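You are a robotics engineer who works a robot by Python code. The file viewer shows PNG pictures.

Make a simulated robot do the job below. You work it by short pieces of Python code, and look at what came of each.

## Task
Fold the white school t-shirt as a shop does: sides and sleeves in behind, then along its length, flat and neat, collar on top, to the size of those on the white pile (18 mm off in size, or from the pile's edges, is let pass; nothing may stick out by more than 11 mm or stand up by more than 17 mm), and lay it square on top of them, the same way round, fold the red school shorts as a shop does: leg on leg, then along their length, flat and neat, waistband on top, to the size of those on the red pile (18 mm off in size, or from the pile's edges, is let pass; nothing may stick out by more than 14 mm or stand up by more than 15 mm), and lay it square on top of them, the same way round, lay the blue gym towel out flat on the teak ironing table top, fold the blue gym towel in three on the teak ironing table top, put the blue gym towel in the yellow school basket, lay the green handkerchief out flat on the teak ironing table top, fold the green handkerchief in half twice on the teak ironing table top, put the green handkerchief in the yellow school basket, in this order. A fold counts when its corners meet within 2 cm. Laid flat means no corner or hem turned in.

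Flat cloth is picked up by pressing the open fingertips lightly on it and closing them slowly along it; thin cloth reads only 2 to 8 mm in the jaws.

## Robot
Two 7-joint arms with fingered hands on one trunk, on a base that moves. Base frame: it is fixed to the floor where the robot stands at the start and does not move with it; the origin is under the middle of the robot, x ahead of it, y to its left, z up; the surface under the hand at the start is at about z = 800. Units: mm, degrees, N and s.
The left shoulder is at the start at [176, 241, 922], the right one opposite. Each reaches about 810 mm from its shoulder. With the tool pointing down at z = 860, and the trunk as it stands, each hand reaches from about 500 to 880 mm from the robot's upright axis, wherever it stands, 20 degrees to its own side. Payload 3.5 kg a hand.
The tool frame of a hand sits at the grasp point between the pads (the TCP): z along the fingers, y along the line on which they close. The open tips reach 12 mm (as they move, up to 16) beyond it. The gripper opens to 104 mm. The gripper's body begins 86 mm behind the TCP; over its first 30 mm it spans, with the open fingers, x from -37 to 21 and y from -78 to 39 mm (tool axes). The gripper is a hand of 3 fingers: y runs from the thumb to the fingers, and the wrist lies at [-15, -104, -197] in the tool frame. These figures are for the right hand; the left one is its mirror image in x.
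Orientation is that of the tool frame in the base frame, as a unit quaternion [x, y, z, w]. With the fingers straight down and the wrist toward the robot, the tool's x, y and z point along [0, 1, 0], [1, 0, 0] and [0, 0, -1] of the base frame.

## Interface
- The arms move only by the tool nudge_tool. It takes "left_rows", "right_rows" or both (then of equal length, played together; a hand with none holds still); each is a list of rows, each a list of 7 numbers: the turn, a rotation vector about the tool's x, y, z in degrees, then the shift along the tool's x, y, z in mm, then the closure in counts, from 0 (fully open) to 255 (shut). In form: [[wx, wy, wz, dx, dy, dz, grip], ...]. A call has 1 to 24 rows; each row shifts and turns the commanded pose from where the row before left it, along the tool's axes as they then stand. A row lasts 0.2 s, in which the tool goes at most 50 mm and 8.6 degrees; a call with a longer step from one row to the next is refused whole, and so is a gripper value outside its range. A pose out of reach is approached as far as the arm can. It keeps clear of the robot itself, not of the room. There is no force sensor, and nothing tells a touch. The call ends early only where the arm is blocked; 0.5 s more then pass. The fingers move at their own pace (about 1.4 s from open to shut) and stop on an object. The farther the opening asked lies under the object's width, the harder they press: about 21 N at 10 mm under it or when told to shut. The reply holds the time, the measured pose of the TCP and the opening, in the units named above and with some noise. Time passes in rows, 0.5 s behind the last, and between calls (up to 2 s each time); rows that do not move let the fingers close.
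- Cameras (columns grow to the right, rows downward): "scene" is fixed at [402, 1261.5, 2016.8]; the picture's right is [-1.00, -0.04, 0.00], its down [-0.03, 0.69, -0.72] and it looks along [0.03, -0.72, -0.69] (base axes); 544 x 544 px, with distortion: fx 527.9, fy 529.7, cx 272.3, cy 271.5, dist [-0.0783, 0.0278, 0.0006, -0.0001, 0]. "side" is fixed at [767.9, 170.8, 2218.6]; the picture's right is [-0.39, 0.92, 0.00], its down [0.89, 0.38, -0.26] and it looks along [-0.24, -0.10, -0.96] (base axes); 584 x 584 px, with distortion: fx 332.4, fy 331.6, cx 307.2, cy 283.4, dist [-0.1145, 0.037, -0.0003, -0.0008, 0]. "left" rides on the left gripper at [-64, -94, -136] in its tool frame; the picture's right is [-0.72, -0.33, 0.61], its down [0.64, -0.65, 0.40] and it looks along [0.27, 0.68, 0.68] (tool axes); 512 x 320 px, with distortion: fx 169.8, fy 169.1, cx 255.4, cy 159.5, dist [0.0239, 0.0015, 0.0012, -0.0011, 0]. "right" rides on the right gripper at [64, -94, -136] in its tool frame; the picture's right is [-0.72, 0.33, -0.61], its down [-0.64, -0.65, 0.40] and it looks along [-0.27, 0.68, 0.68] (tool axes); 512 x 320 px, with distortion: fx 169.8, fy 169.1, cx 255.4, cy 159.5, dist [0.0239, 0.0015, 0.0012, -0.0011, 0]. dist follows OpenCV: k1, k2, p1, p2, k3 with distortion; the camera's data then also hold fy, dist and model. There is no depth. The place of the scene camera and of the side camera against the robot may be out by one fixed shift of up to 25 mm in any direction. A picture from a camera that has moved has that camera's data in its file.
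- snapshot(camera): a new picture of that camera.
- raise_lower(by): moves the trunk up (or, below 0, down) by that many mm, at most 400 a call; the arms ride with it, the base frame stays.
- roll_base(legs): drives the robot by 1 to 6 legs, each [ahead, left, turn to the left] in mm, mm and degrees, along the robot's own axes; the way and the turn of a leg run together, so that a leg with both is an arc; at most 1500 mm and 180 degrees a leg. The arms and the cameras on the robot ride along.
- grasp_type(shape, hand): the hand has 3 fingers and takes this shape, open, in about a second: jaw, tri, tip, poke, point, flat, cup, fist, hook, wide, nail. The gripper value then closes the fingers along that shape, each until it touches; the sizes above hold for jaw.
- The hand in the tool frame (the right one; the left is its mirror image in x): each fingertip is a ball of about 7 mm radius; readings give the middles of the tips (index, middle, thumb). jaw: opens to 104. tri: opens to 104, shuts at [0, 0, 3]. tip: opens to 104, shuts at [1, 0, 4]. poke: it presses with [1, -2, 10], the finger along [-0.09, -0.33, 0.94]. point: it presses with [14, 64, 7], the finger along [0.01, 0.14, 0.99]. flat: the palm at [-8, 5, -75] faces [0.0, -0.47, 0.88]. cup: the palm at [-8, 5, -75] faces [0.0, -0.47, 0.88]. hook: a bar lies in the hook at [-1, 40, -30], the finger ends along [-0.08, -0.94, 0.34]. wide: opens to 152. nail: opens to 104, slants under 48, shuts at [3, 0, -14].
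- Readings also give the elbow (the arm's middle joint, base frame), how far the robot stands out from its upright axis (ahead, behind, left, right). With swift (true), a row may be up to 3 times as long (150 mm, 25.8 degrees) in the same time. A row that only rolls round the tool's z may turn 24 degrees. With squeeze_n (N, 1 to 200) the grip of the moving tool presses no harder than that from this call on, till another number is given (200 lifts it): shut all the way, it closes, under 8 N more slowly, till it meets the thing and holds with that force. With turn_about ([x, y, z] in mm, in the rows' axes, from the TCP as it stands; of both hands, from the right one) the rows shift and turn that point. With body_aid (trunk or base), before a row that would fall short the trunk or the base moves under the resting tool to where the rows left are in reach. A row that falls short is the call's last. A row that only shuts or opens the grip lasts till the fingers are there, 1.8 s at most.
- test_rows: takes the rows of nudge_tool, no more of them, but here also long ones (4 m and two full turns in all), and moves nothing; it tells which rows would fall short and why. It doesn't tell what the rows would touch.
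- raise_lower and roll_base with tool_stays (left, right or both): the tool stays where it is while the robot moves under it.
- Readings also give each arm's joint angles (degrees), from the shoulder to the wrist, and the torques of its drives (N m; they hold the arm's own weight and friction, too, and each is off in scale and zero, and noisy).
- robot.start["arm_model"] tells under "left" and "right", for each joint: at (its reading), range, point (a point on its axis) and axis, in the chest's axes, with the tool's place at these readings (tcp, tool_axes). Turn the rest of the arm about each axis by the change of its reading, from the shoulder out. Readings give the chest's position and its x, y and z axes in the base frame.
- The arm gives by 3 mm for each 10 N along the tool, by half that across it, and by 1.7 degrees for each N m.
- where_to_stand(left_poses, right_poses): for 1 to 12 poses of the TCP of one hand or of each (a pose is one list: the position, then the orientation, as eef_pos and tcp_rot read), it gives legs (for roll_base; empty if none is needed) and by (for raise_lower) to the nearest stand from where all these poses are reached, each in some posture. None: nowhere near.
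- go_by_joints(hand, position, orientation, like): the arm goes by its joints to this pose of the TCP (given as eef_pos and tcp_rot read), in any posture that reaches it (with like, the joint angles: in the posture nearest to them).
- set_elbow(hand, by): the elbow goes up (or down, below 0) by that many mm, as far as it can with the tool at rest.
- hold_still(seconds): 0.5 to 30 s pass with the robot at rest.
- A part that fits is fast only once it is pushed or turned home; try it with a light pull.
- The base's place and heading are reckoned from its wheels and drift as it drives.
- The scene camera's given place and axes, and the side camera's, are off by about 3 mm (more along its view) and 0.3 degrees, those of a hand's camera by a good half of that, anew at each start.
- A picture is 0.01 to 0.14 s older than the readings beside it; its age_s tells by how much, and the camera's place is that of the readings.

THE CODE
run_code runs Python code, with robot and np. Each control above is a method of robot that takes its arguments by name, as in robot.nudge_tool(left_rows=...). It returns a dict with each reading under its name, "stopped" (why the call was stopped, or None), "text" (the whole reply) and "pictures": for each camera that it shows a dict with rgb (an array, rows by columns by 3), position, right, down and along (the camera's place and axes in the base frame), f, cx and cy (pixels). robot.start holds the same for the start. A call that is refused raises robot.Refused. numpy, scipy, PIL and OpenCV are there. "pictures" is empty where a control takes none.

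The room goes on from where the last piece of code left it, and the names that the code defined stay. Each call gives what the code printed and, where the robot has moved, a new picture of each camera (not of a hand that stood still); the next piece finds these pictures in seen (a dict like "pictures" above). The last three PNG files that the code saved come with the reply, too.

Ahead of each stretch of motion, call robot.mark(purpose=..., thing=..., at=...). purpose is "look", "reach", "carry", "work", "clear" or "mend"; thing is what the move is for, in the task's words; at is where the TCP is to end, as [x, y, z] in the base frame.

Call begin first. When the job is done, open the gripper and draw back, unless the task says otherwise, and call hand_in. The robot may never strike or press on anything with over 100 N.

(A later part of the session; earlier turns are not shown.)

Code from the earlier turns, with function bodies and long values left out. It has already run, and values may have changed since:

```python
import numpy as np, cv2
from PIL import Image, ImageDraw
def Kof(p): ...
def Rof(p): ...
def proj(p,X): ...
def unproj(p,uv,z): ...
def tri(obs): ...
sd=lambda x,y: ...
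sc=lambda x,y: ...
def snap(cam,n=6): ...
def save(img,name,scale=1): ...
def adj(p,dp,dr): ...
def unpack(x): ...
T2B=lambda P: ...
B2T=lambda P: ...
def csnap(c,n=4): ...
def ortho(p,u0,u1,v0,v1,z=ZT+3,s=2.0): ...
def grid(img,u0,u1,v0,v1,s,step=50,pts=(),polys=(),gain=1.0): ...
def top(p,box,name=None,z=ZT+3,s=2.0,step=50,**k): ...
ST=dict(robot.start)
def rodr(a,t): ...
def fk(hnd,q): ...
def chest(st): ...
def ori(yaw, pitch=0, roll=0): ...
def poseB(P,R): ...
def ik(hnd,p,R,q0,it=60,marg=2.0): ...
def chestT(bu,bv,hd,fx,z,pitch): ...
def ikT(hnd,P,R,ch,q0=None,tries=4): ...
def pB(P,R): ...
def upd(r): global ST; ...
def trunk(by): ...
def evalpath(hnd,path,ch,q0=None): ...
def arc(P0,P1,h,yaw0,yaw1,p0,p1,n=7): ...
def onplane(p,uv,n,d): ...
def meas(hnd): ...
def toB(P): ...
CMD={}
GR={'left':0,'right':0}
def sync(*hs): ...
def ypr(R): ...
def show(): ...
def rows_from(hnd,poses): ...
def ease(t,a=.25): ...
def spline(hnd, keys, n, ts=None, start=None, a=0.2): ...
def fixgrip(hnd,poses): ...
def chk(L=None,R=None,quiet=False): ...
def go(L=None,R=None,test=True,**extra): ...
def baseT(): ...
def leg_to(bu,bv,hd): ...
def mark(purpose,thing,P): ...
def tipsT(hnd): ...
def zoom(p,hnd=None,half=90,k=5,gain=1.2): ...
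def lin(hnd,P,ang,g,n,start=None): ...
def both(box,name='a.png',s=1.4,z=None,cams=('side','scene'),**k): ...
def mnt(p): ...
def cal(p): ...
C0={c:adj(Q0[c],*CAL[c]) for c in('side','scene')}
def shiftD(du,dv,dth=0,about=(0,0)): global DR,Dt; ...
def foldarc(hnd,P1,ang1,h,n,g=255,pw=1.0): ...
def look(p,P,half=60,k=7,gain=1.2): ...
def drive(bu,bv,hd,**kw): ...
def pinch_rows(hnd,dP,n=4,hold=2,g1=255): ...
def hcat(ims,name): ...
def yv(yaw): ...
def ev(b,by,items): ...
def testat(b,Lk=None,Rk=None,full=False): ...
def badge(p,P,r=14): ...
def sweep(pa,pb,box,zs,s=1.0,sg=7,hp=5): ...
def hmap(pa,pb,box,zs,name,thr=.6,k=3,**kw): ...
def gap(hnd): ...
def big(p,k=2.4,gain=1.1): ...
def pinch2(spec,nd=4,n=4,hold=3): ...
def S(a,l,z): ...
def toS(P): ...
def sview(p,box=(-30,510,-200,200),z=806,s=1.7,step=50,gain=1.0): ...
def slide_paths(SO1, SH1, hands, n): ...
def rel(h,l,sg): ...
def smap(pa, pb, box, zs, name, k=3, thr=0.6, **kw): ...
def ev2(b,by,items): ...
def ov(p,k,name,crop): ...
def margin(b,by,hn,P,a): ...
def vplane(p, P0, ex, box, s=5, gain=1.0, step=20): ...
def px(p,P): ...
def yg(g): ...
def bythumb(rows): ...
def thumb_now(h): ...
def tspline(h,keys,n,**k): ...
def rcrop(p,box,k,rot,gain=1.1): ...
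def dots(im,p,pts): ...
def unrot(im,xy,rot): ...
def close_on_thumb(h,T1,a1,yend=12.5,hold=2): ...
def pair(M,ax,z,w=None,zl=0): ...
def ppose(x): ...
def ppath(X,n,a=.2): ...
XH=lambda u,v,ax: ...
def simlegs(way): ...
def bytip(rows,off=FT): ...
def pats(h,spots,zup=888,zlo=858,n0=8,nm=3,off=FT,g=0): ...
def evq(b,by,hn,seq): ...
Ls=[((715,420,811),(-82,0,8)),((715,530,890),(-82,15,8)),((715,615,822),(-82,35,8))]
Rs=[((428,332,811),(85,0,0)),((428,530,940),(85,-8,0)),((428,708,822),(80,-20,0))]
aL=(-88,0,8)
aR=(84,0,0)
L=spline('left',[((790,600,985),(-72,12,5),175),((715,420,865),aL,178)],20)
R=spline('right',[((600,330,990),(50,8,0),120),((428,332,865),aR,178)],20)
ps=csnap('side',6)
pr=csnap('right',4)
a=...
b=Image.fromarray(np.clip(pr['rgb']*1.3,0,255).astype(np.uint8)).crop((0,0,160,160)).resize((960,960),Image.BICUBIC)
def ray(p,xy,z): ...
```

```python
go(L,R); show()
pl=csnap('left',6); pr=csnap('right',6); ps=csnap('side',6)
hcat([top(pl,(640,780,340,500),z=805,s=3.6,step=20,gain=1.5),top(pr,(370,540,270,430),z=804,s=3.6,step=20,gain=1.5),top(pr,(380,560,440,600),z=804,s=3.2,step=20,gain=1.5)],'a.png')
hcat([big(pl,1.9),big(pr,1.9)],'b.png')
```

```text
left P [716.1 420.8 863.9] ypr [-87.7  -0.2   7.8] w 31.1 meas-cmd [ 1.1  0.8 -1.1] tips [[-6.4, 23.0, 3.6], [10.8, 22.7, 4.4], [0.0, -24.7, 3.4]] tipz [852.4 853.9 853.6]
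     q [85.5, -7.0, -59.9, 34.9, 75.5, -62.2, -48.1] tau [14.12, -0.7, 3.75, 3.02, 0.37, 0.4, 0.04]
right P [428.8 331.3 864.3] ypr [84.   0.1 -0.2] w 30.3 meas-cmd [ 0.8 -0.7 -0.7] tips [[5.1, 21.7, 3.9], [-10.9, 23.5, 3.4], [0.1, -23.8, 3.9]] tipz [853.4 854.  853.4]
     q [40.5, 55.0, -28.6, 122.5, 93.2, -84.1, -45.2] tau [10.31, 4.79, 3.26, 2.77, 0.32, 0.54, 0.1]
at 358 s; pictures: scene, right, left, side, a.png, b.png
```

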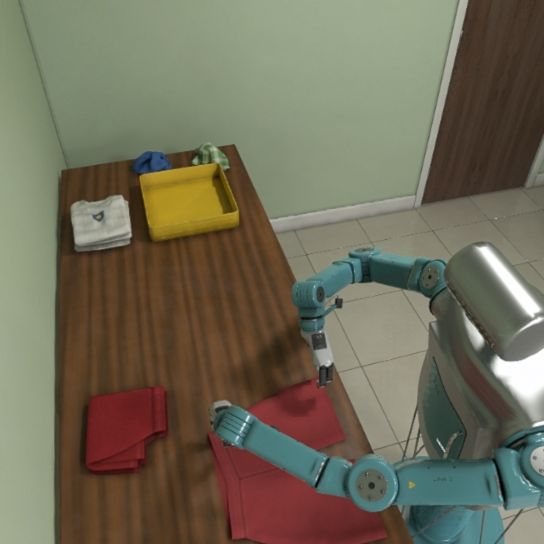

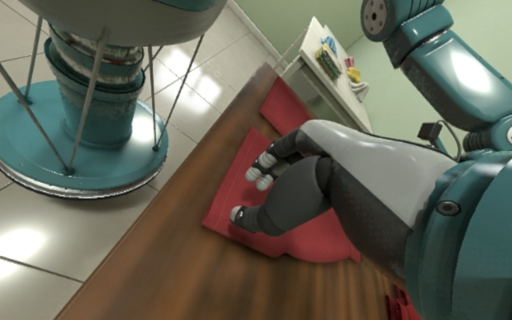

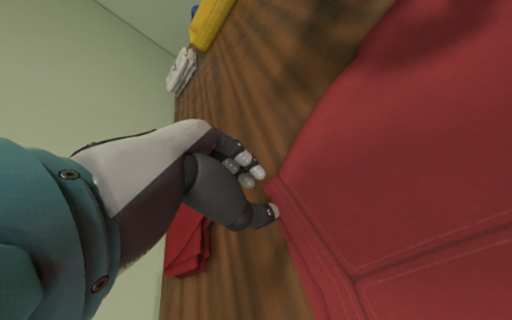

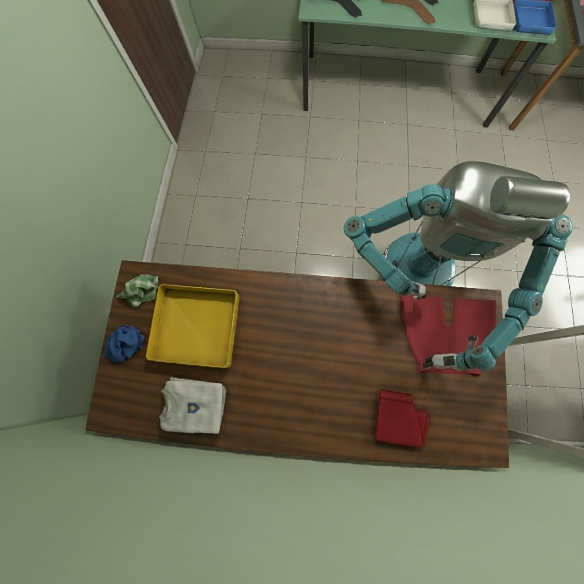

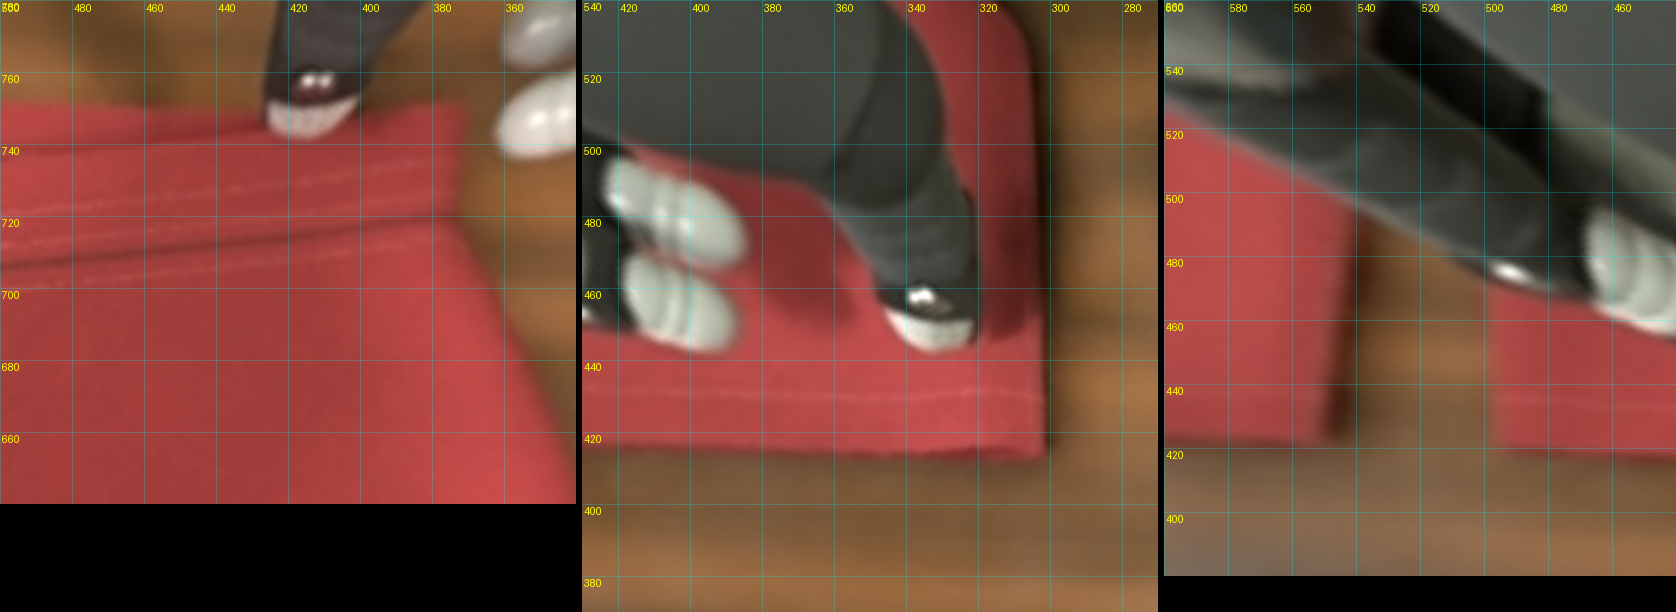

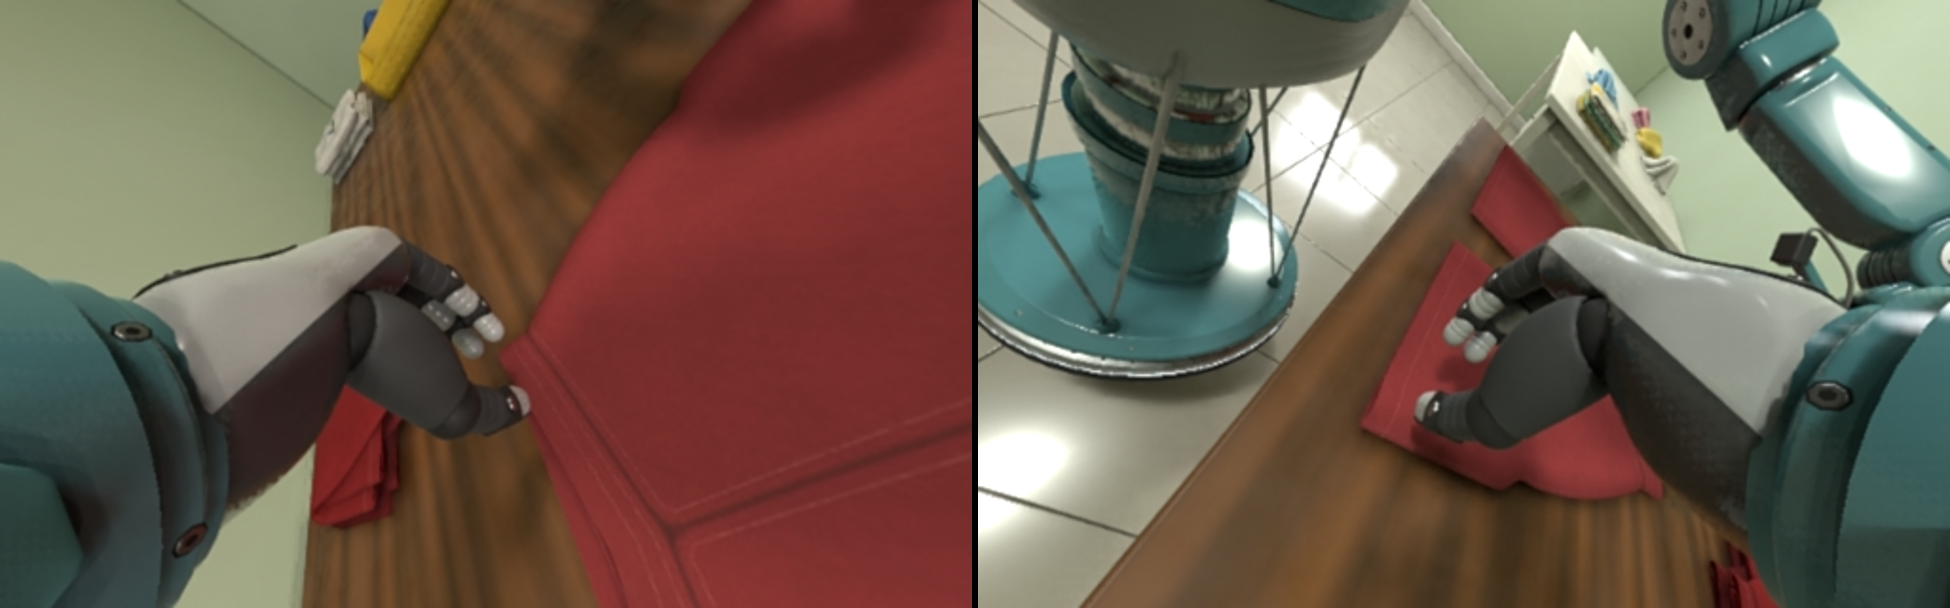

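```python
def redness(im): im=np.asarray(im,float); return (im[...,0]-im[...,1])/(im.sum(2)+20)-.55*(im[...,1]-im[...,2])/(im.sum(2)+20)*2
def overlay(pa,pb,box,z,s=2,name=None,f=redness):
    A=f(ortho(pa,*box,z=z,s=s)); Bm=f(ortho(pb,*box,z=z,s=s)); n=lambda x:np.clip((x-np.percentile(x,5))/(np.percentile(x,95)-np.percentile(x,5)),0,1)*255
    return grid(np.dstack([n(A),n(Bm),n(Bm)]),*box,s,50)
bx=(380,780,280,640)
hcat([top(pl,bx,z=804,s=1.7,step=20,gain=1.5),top(pr,bx,z=804,s=1.7,step=20,gain=1.5),top(C0['scene'],bx,z=804,s=1.7,step=20,gain=1.3)],'a.png')
```

```text
at 358 s; pictures: a.png
```

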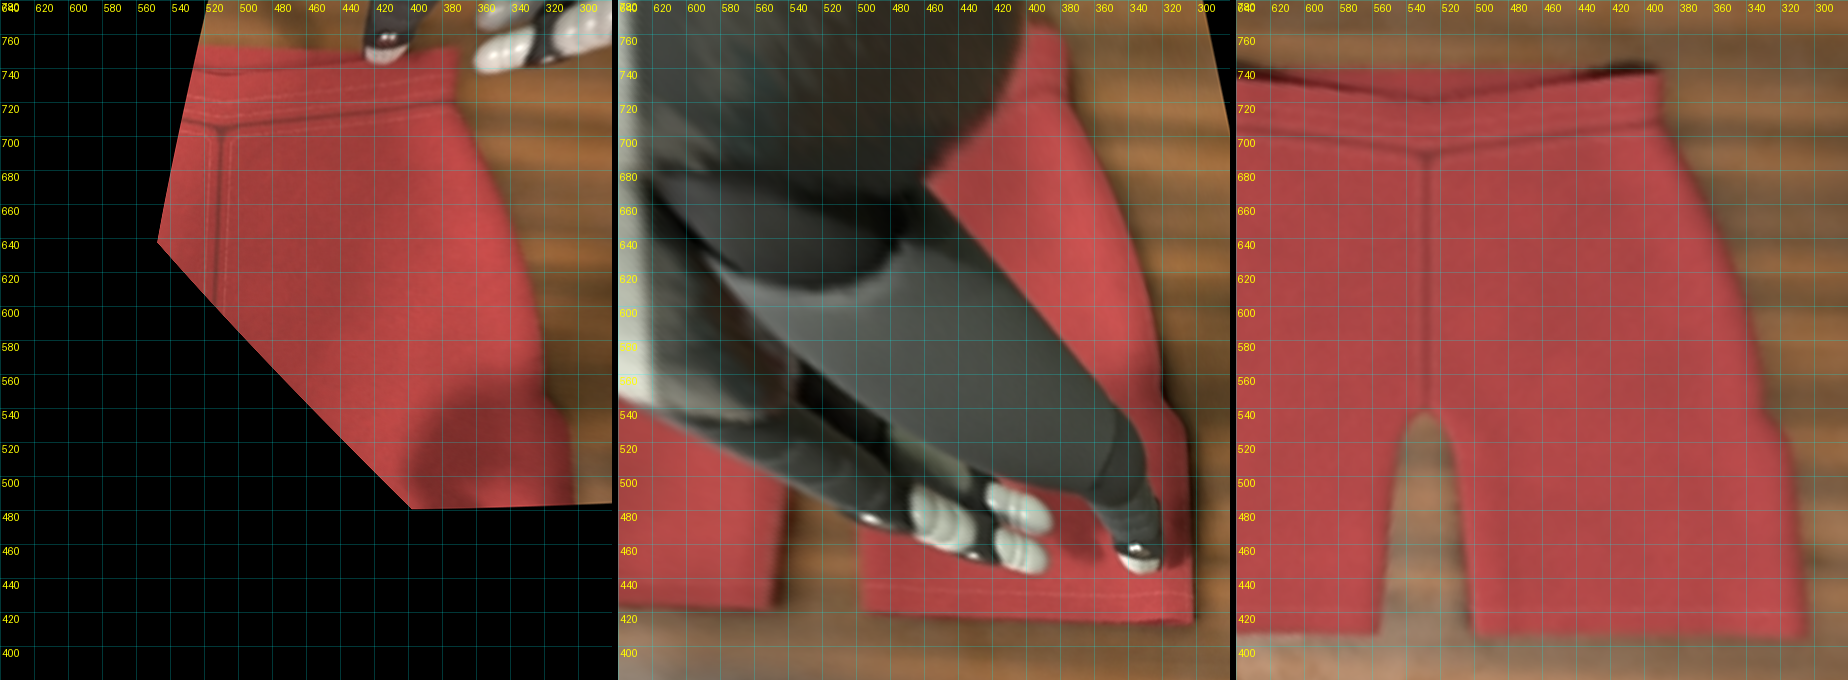

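```python
def fitD(A,Bw):
    A=np.array(A,float); Bw=np.array(Bw,float); ca,cb=A.mean(0),Bw.mean(0); a,b=A-ca,Bw-cb
    th=np.arctan2((a[:,0]*b[:,1]-a[:,1]*b[:,0]).sum(),(a*b).sum()); Rm=np.array([[np.cos(th),-np.sin(th)],[np.sin(th),np.cos(th)]])
    print('shift',cb-ca,'turn',np.degrees(th),'res',np.round(a@Rm.T-b,1).tolist()); shiftD(*(cb-ca),np.degrees(th),about=ca)
fitD([(704.5,511),(744.5,376),(414,302),(419,499),(423,552),(545,320)],[(689.5,529.5),(738,395),(406,307),(406.5,502),(407,557),(535,333)])
print(baseT()); show()
pl=csnap('left',6); pr=csnap('right',6)
hcat([top(pl,(640,780,350,550),z=806,s=3.6,step=20,gain=1.5),top(pr,(370,540,270,430),z=804,s=3.6,step=20,gain=1.5),top(pr,(340,560,540,800),z=802,s=2.2,step=20,gain=1.5)],'a.png')
```

```text
shift [-11.33333333  10.58333333] turn 2.378428090643937 res [[0.0, -1.2], [-2.9, 0.0], [2.0, 0.4], [-1.7, 2.4], [-0.4, 0.6], [3.1, -2.2]]
(np.float64(68.7323662855239), np.float64(589.7511375092289), np.float64(-7.621571909356062))
left P [704.8 438.6 863.9] ypr [-85.3  -0.2   7.8] w 31.1 meas-cmd [ 1.   0.8 -1.1] tips [[-6.4, 23.0, 3.6], [10.8, 22.7, 4.4], [0.0, -24.7, 3.4]] tipz [852.4 853.9 853.6]
     q [85.5, -7.0, -59.9, 34.9, 75.5, -62.2, -48.1] tau [14.12, -0.7, 3.75, 3.02, 0.37, 0.4, 0.04]
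right P [421.5 337.3 864.3] ypr [86.4  0.1 -0.2] w 30.3 meas-cmd [ 0.8 -0.6 -0.7] tips [[5.1, 21.7, 3.9], [-10.9, 23.5, 3.4], [0.1, -23.8, 3.9]] tipz [853.4 854.  853.4]
     q [40.5, 55.0, -28.6, 122.5, 93.2, -84.1, -45.2] tau [10.31, 4.79, 3.26, 2.77, 0.32, 0.54, 0.1]
at 358 s; pictures: a.png
```

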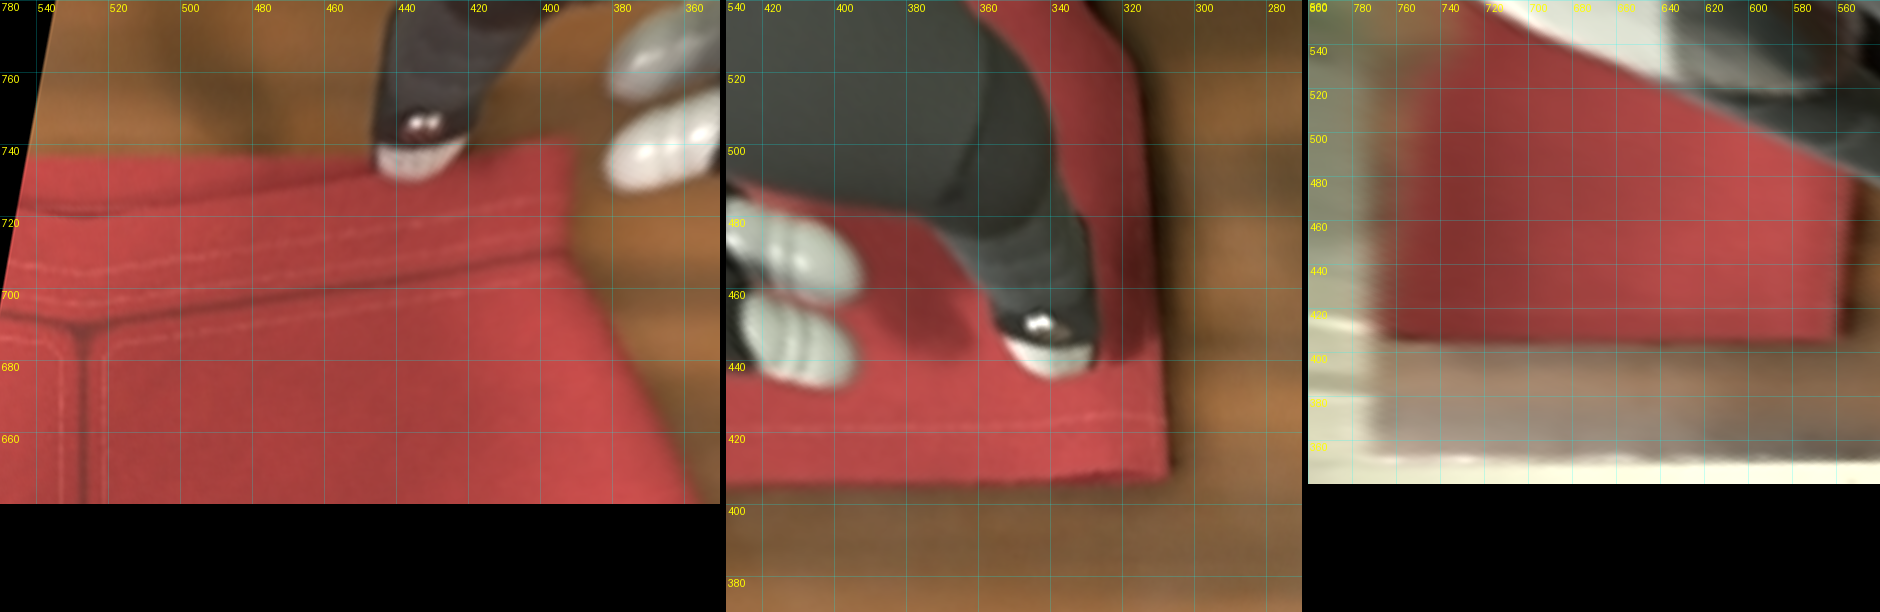

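```python
aL=(-86,0,10); aR=(87,0,0)
GR['left']=178; GR['right']=178
L,R=pinch2({'left':((712,423.5,810.8),aL,167,(0,17,0)),'right':((424,336.5,810.8),aR,167,(0,17,0))},nd=5,n=5,hold=3)
L=[(P,R_,min(g,167) if i<6 else g) for i,(P,R_,g) in enumerate(L)]; R=[(P,R_,min(g,167) if i<6 else g) for i,(P,R_,g) in enumerate(R)]
print([round(x[2]) for x in L])
if chk(L,R):
    mark('reach','red school shorts',(712,440,811))
    go(L,R); show(); print(gap('left'),gap('right'))
    pl=csnap('left',6); pr=csnap('right',6)
    hcat([look(pl,CMD['left'][0],75,6,1.6),look(pr,CMD['right'][0],75,6,1.6)],'a.png')
```

```text
[167, 167, 167, 167, 167, 167, 167, 185, 202, 220, 237, 255, 255, 255]
left 14 max turn 0.5 max step 14.2
right 14 max turn 0.2 max step 13.6
left hand would fall short: row 4 (row 4: the arm is stretched; short by 5.0 mm and 0.0 degrees; another posture of the arm reaches the last pose; with body_aid the robot looks for a place from which the rows are in reach)
left fingertips at the last pose, as now bent (base frame): [[559.0, 596.0, 806.0], [575.0, 602.0, 808.0], [548.0, 642.0, 808.0]]
right fingertips at the last pose, as now bent (base frame): [[291.0, 477.0, 805.0], [308.0, 482.0, 805.0], [307.0, 434.0, 806.0]]
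at 358 s; pictures: scene, side
```

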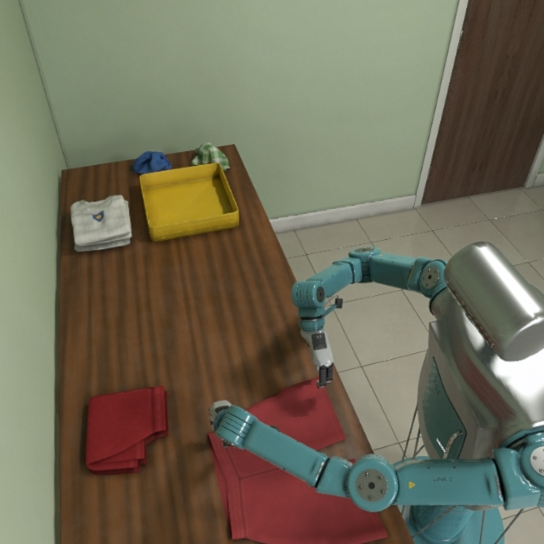

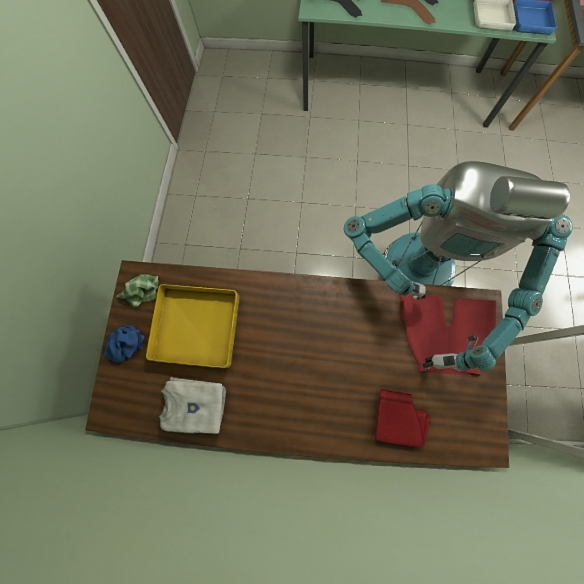

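```python
mark('reach','red school shorts',(712,440,811))
drive(100,596,-8.5,tool_stays='both')
aL=(-86,0,8)
L,R=pinch2({'left':((712,423.5,810.8),aL,167,(0,17,0)),'right':((424,336.5,810.8),aR,167,(0,17,0))},nd=5,n=5,hold=3)
L=[(P,R_,min(g,167) if i<6 else g) for i,(P,R_,g) in enumerate(L)]; R=[(P,R_,min(g,167) if i<6 else g) for i,(P,R_,g) in enumerate(R)]
if chk(L,R):
    go(L,R); show(); print(gap('left'),gap('right'))
    pl=csnap('left',6); pr=csnap('right',6)
    hcat([look(pl,CMD['left'][0],75,6,1.6),look(pr,CMD['right'][0],75,6,1.6)],'a.png')
```

```text
base [ 99.5 600.6  -8.6] t 359.0
left 14 max turn 0.1 max step 14.0
right 14 max turn 0.2 max step 13.4
every row is in reach
left fingertips at the last pose, as now bent (base frame): [[557.0, 597.0, 806.0], [573.0, 603.0, 808.0], [547.0, 643.0, 808.0]]
right fingertips at the last pose, as now bent (base frame): [[291.0, 478.0, 806.0], [307.0, 482.0, 806.0], [307.0, 435.0, 807.0]]
left P [711.6 439.7 814.7] ypr [-86.    0.3   8.2] w 7.5 meas-cmd [-0.4 -0.8  3.9] tips [[-7.4, 10.2, 2.7], [10.9, 8.9, 3.1], [-3.1, -4.0, -0.7]] tipz [804.  806.2 807.9]
     q [83.6, -0.4, -77.6, 45.4, 86.1, -51.7, -42.0] tau [10.28, 0.21, 2.27, 0.63, -0.28, -0.37, 0.01]
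right P [423.7 353.4 812.9] ypr [86.9  0.1 -0.5] w 10.4 meas-cmd [-0.3 -0.1  2.1] tips [[6.0, 12.1, 2.9], [-10.8, 10.4, 3.7], [1.5, -4.1, 0.2]] tipz [803.  802.3 805.7]
     q [31.5, 55.2, -31.0, 125.0, 86.8, -77.7, -48.7] tau [7.08, 4.95, 1.68, 2.82, 0.09, -0.47, 0.15]
14.2 16.2
at 363 s; pictures: scene, right, left, side, a.png
```

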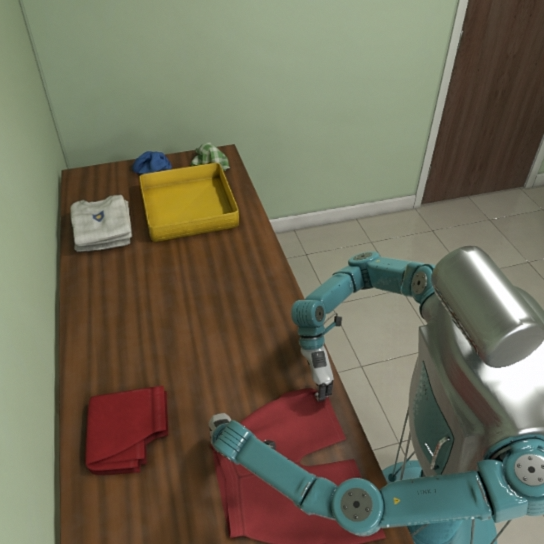

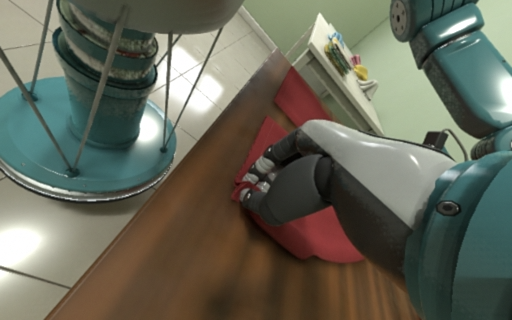

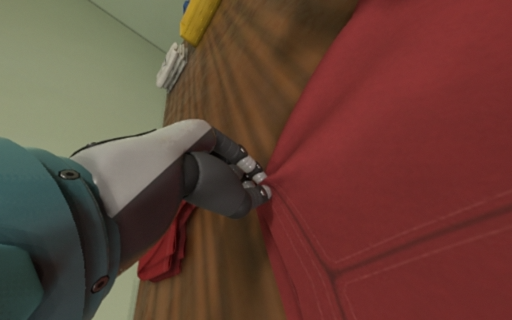

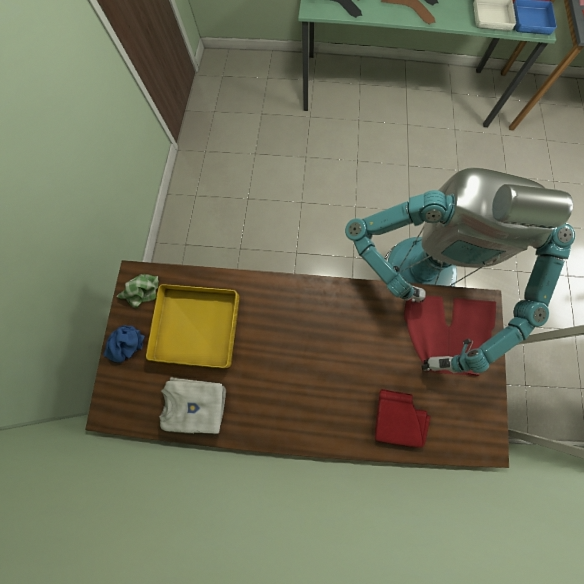

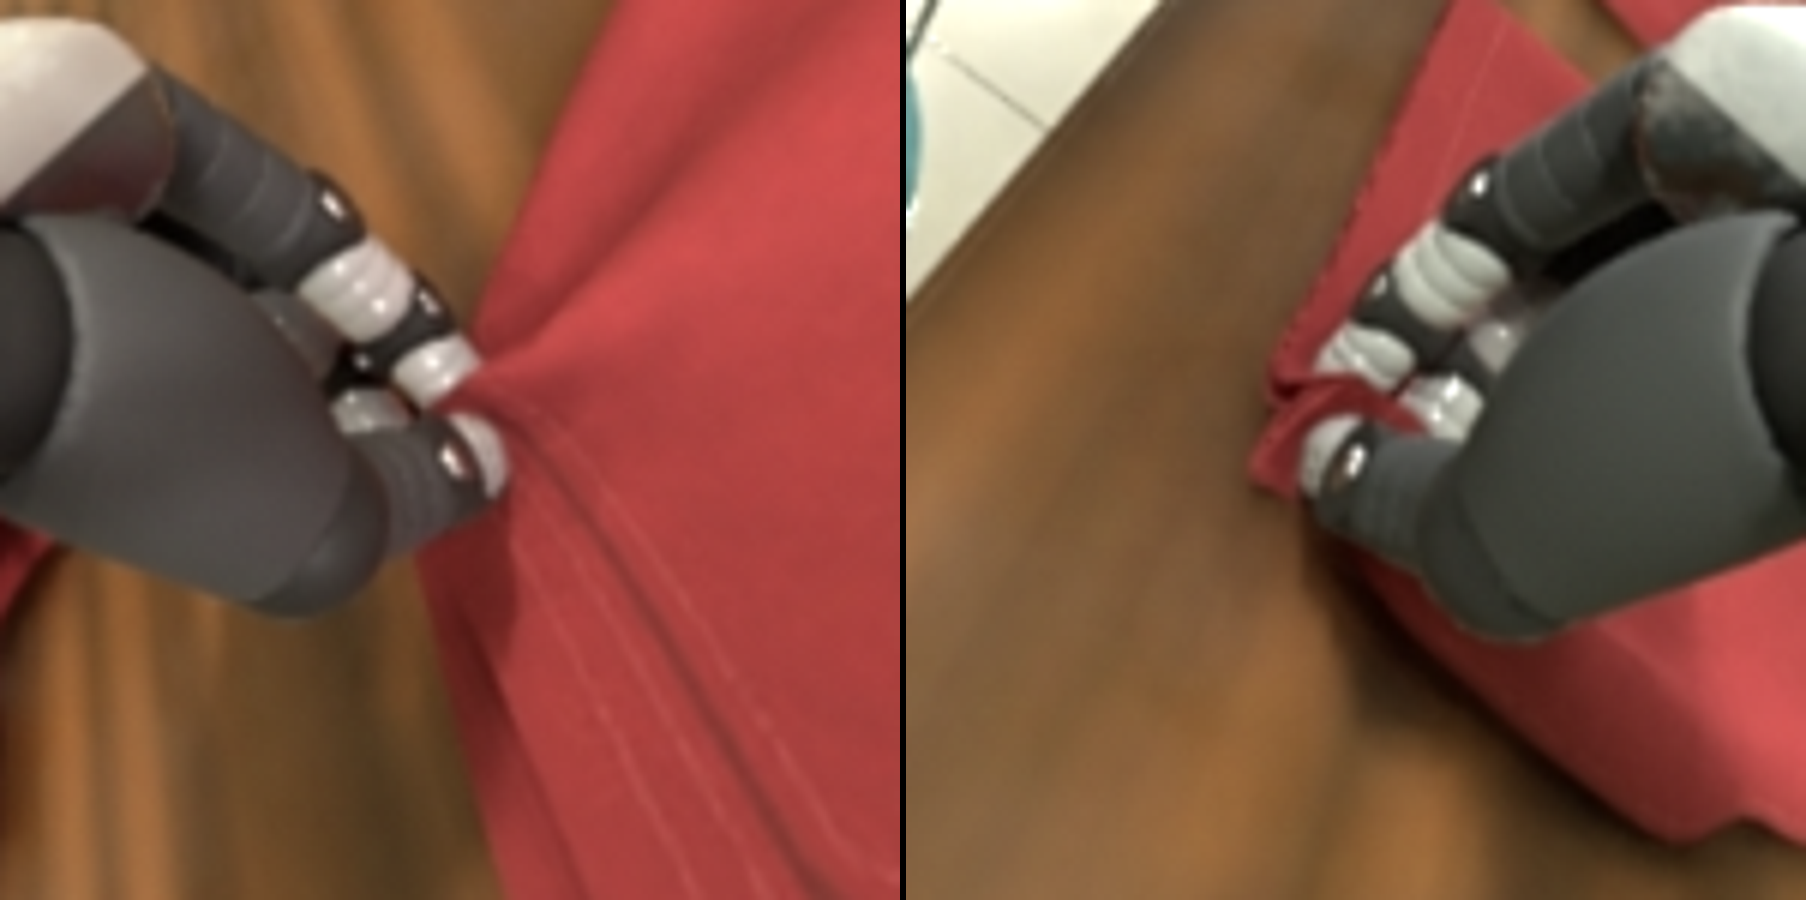

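```python
L=foldarc('left',(713,612,832),(-86,30,8),52,22); R=foldarc('right',(424,698,834),(82,-18,0),112,22)
if chk(L,R):
    mark('work','red school shorts',(424,705,826))
    go(L,R); show(); print(gap('left'),gap('right'))
    pl=csnap('left',6); pr=csnap('right',6); ps=csnap('side',8); pc=csnap('scene',8)
    bx=(370,780,480,790)
    hcat([top(p,bx,z=808,s=2,step=20,gain=1.4) for p in (ps,pl,pr)],'a.png')
    hcat([big(pl,1.9,1.4),big(pr,1.9,1.4)],'b.png')
```

```text
left 22 max turn 1.6 max step 14.6
right 22 max turn 1.0 max step 29.0
every row is in reach
left fingertips at the last pose, as now bent (base frame): [[506.0, 773.0, 834.0], [522.0, 780.0, 836.0], [505.0, 788.0, 830.0]]
right fingertips at the last pose, as now bent (base frame): [[201.0, 799.0, 826.0], [218.0, 799.0, 827.0], [208.0, 785.0, 834.0]]
left P [712.9 612.3 832.2] ypr [-86.2  29.7   8.2] w 5.2 meas-cmd [-0.1  0.3  0.2] tips [[-4.7, 10.7, 4.1], [10.6, 6.5, 2.2], [-1.9, -3.7, 0.5]] tipz [826.2 828.  822.7]
     q [60.9, 34.3, -52.2, 71.8, 115.7, -51.7, -79.3] tau [11.92, 2.44, 5.72, 2.41, 0.55, 0.46, 0.06]
right P [423.9 699.  831.9] ypr [ 82.2 -18.    0.2] w 6.4 meas-cmd [-0.1  1.  -2.1] tips [[7.2, 11.2, 3.8], [-9.6, 9.0, 2.7], [2.6, -3.9, -0.2]] tipz [817.9 819.5 826.3]
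     q [83.7, -8.7, -89.9, 97.5, 68.4, -76.5, 15.0] tau [13.88, -3.0, 4.02, 3.0, 0.04, 0.65, 0.2]
14.399999999999999 15.1
at 367 s; pictures: scene, right, left, side, a.png, b.png
```

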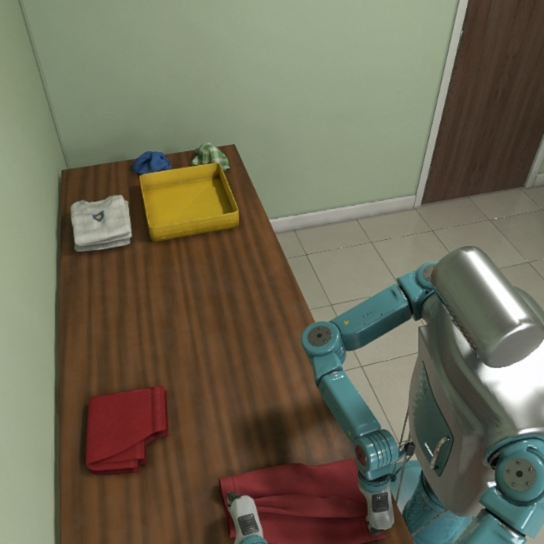

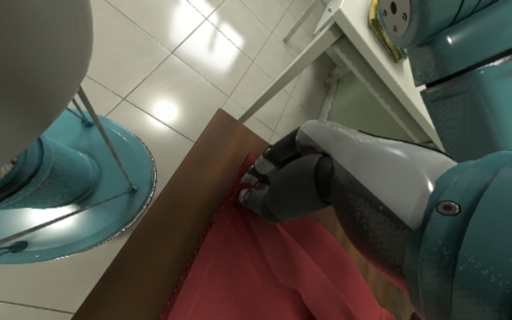

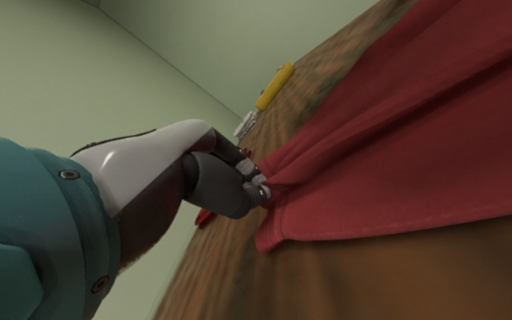

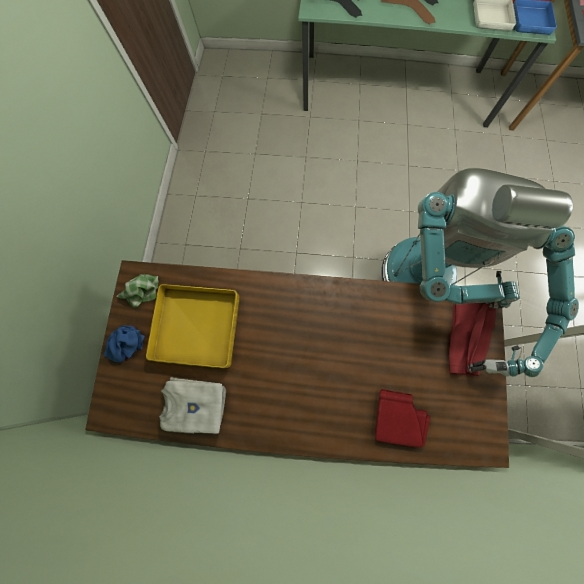

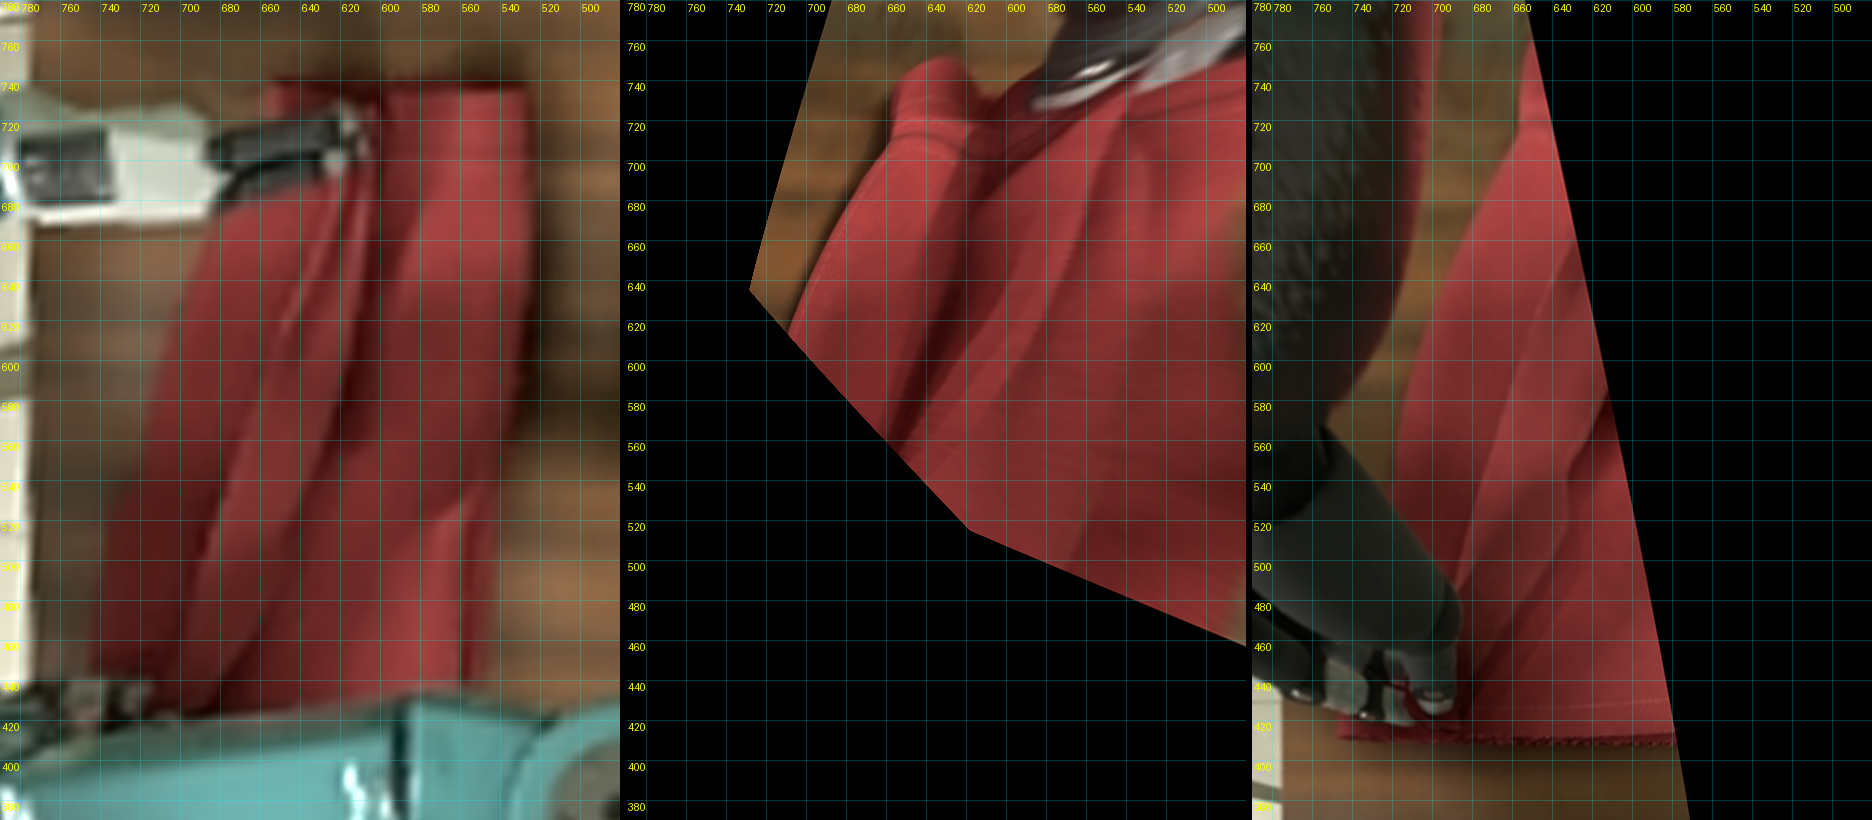

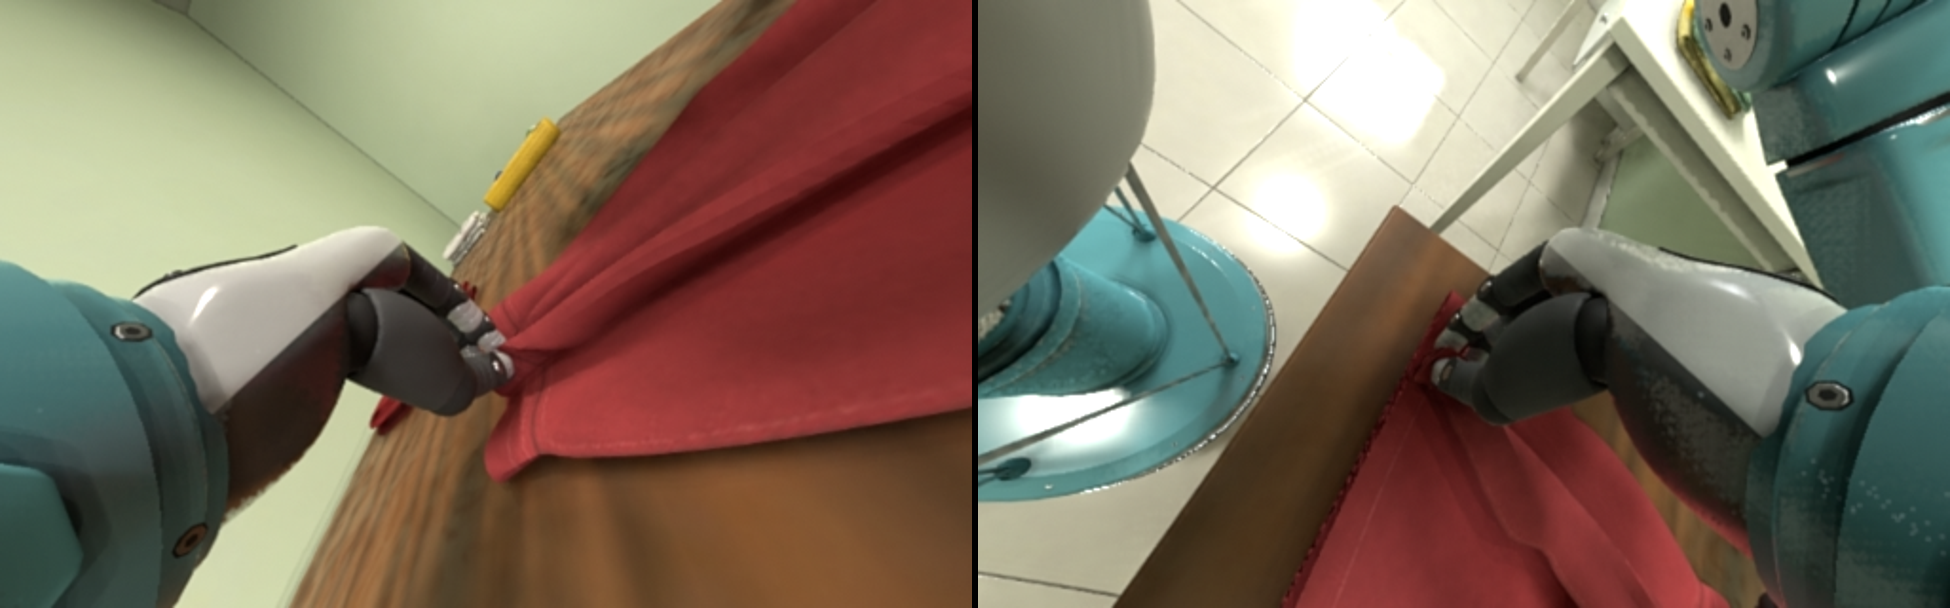

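```python
L=spline('left',[((713,614,828),(-86,18,6),255),((713,614,825),(-86,4,5),200)],5,a=0)
L=[(P,R_,g) for (P,R_,_),g in zip(L,(255,255,235,210,195))]
L+=spline('left',[((713,650,825),(-86,-3,5),195),((713,688,829),(-86,-3,5),195),((713,706,850),(-86,0,5),195)],9,start=(L[-1][0],ypr(L[-1][1]),195),a=.1)
R=spline('right',[((424,699,827),(82,-9,0),255),((424,699,824),(80,2,0),200)],5,a=0)
R=[(P,R_,g) for (P,R_,_),g in zip(R,(255,255,235,210,195))]
R+=spline('right',[((424,735,824),(72,4,0),195),((424,770,827),(62,4,0),195),((424,782,850),(55,0,0),195)],9,start=(R[-1][0],ypr(R[-1][1]),195),a=.1)
chk(L,R)
```

```text
left 14 max turn 5.3 max step 13.4
right 14 max turn 4.1 max step 14.5
every row is in reach
left fingertips at the last pose, as now bent (base frame): [[483.0, 865.0, 846.0], [496.0, 873.0, 848.0], [480.0, 879.0, 850.0]]
right fingertips at the last pose, as now bent (base frame): [[182.0, 883.0, 845.0], [198.0, 875.0, 846.0], [182.0, 867.0, 848.0]]
at 367 s; pictures: scene, side
```

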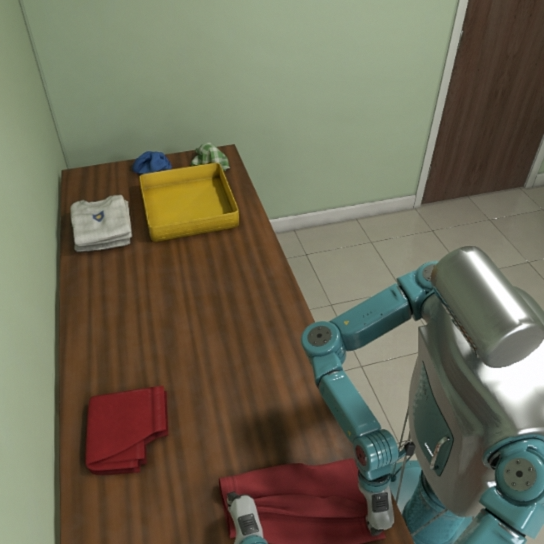

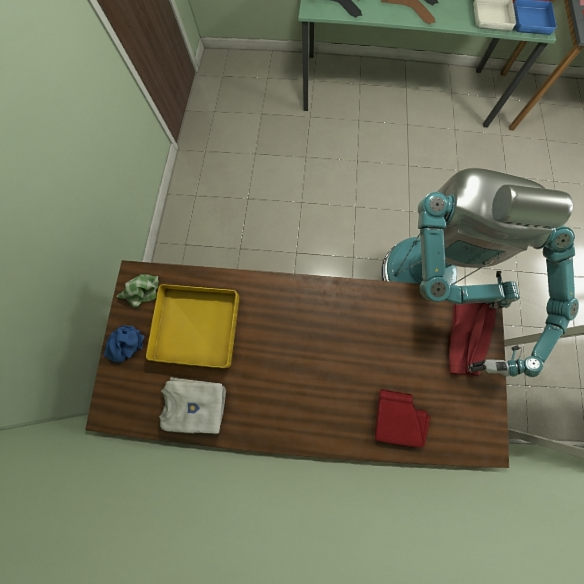

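```python
L=[(P+[0,0,4 if i>1 else 2],R_,g) for i,(P,R_,g) in enumerate(L)]
go(L[:9],R[:9]); show()
pl=csnap('left',6); pr=csnap('right',6); ps=csnap('side',8)
hcat([top(p,bx,z=808,s=2,step=20,gain=1.4) for p in (ps,pl,pr)],'a.png')
hcat([big(pl,1.9,1.4),big(pr,1.9,1.4)],'b.png')
```

```text
left P [713.6 659.9 829.7] ypr [-86.   -3.2   5.1] w 24.1 meas-cmd [0.6 1.  0.5] tips [[-5.7, 18.6, 3.8], [11.2, 19.2, 4.0], [-0.4, -20.0, 2.6]] tipz [817.4 818.7 821.2]
     q [80.2, 35.4, -72.3, 76.2, 91.7, -62.1, -45.8] tau [12.84, 1.27, 5.82, 1.71, 0.28, 0.33, 0.13]
right P [422.  749.6 823.1] ypr [68.8  3.8  0.3] w 22.8 meas-cmd [-2.   1.5 -1.3] tips [[5.7, 18.8, 3.8], [-12.2, 20.1, 3.7], [-0.3, -20.8, 2.7]] tipz [813.6 813.7 812. ]
     q [70.3, -3.9, -89.1, 106.9, 39.9, -66.0, 32.7] tau [13.02, -3.62, 3.55, 3.97, -0.26, 0.74, 0.1]
at 370 s; pictures: scene, right, left, side, a.png, b.png
```

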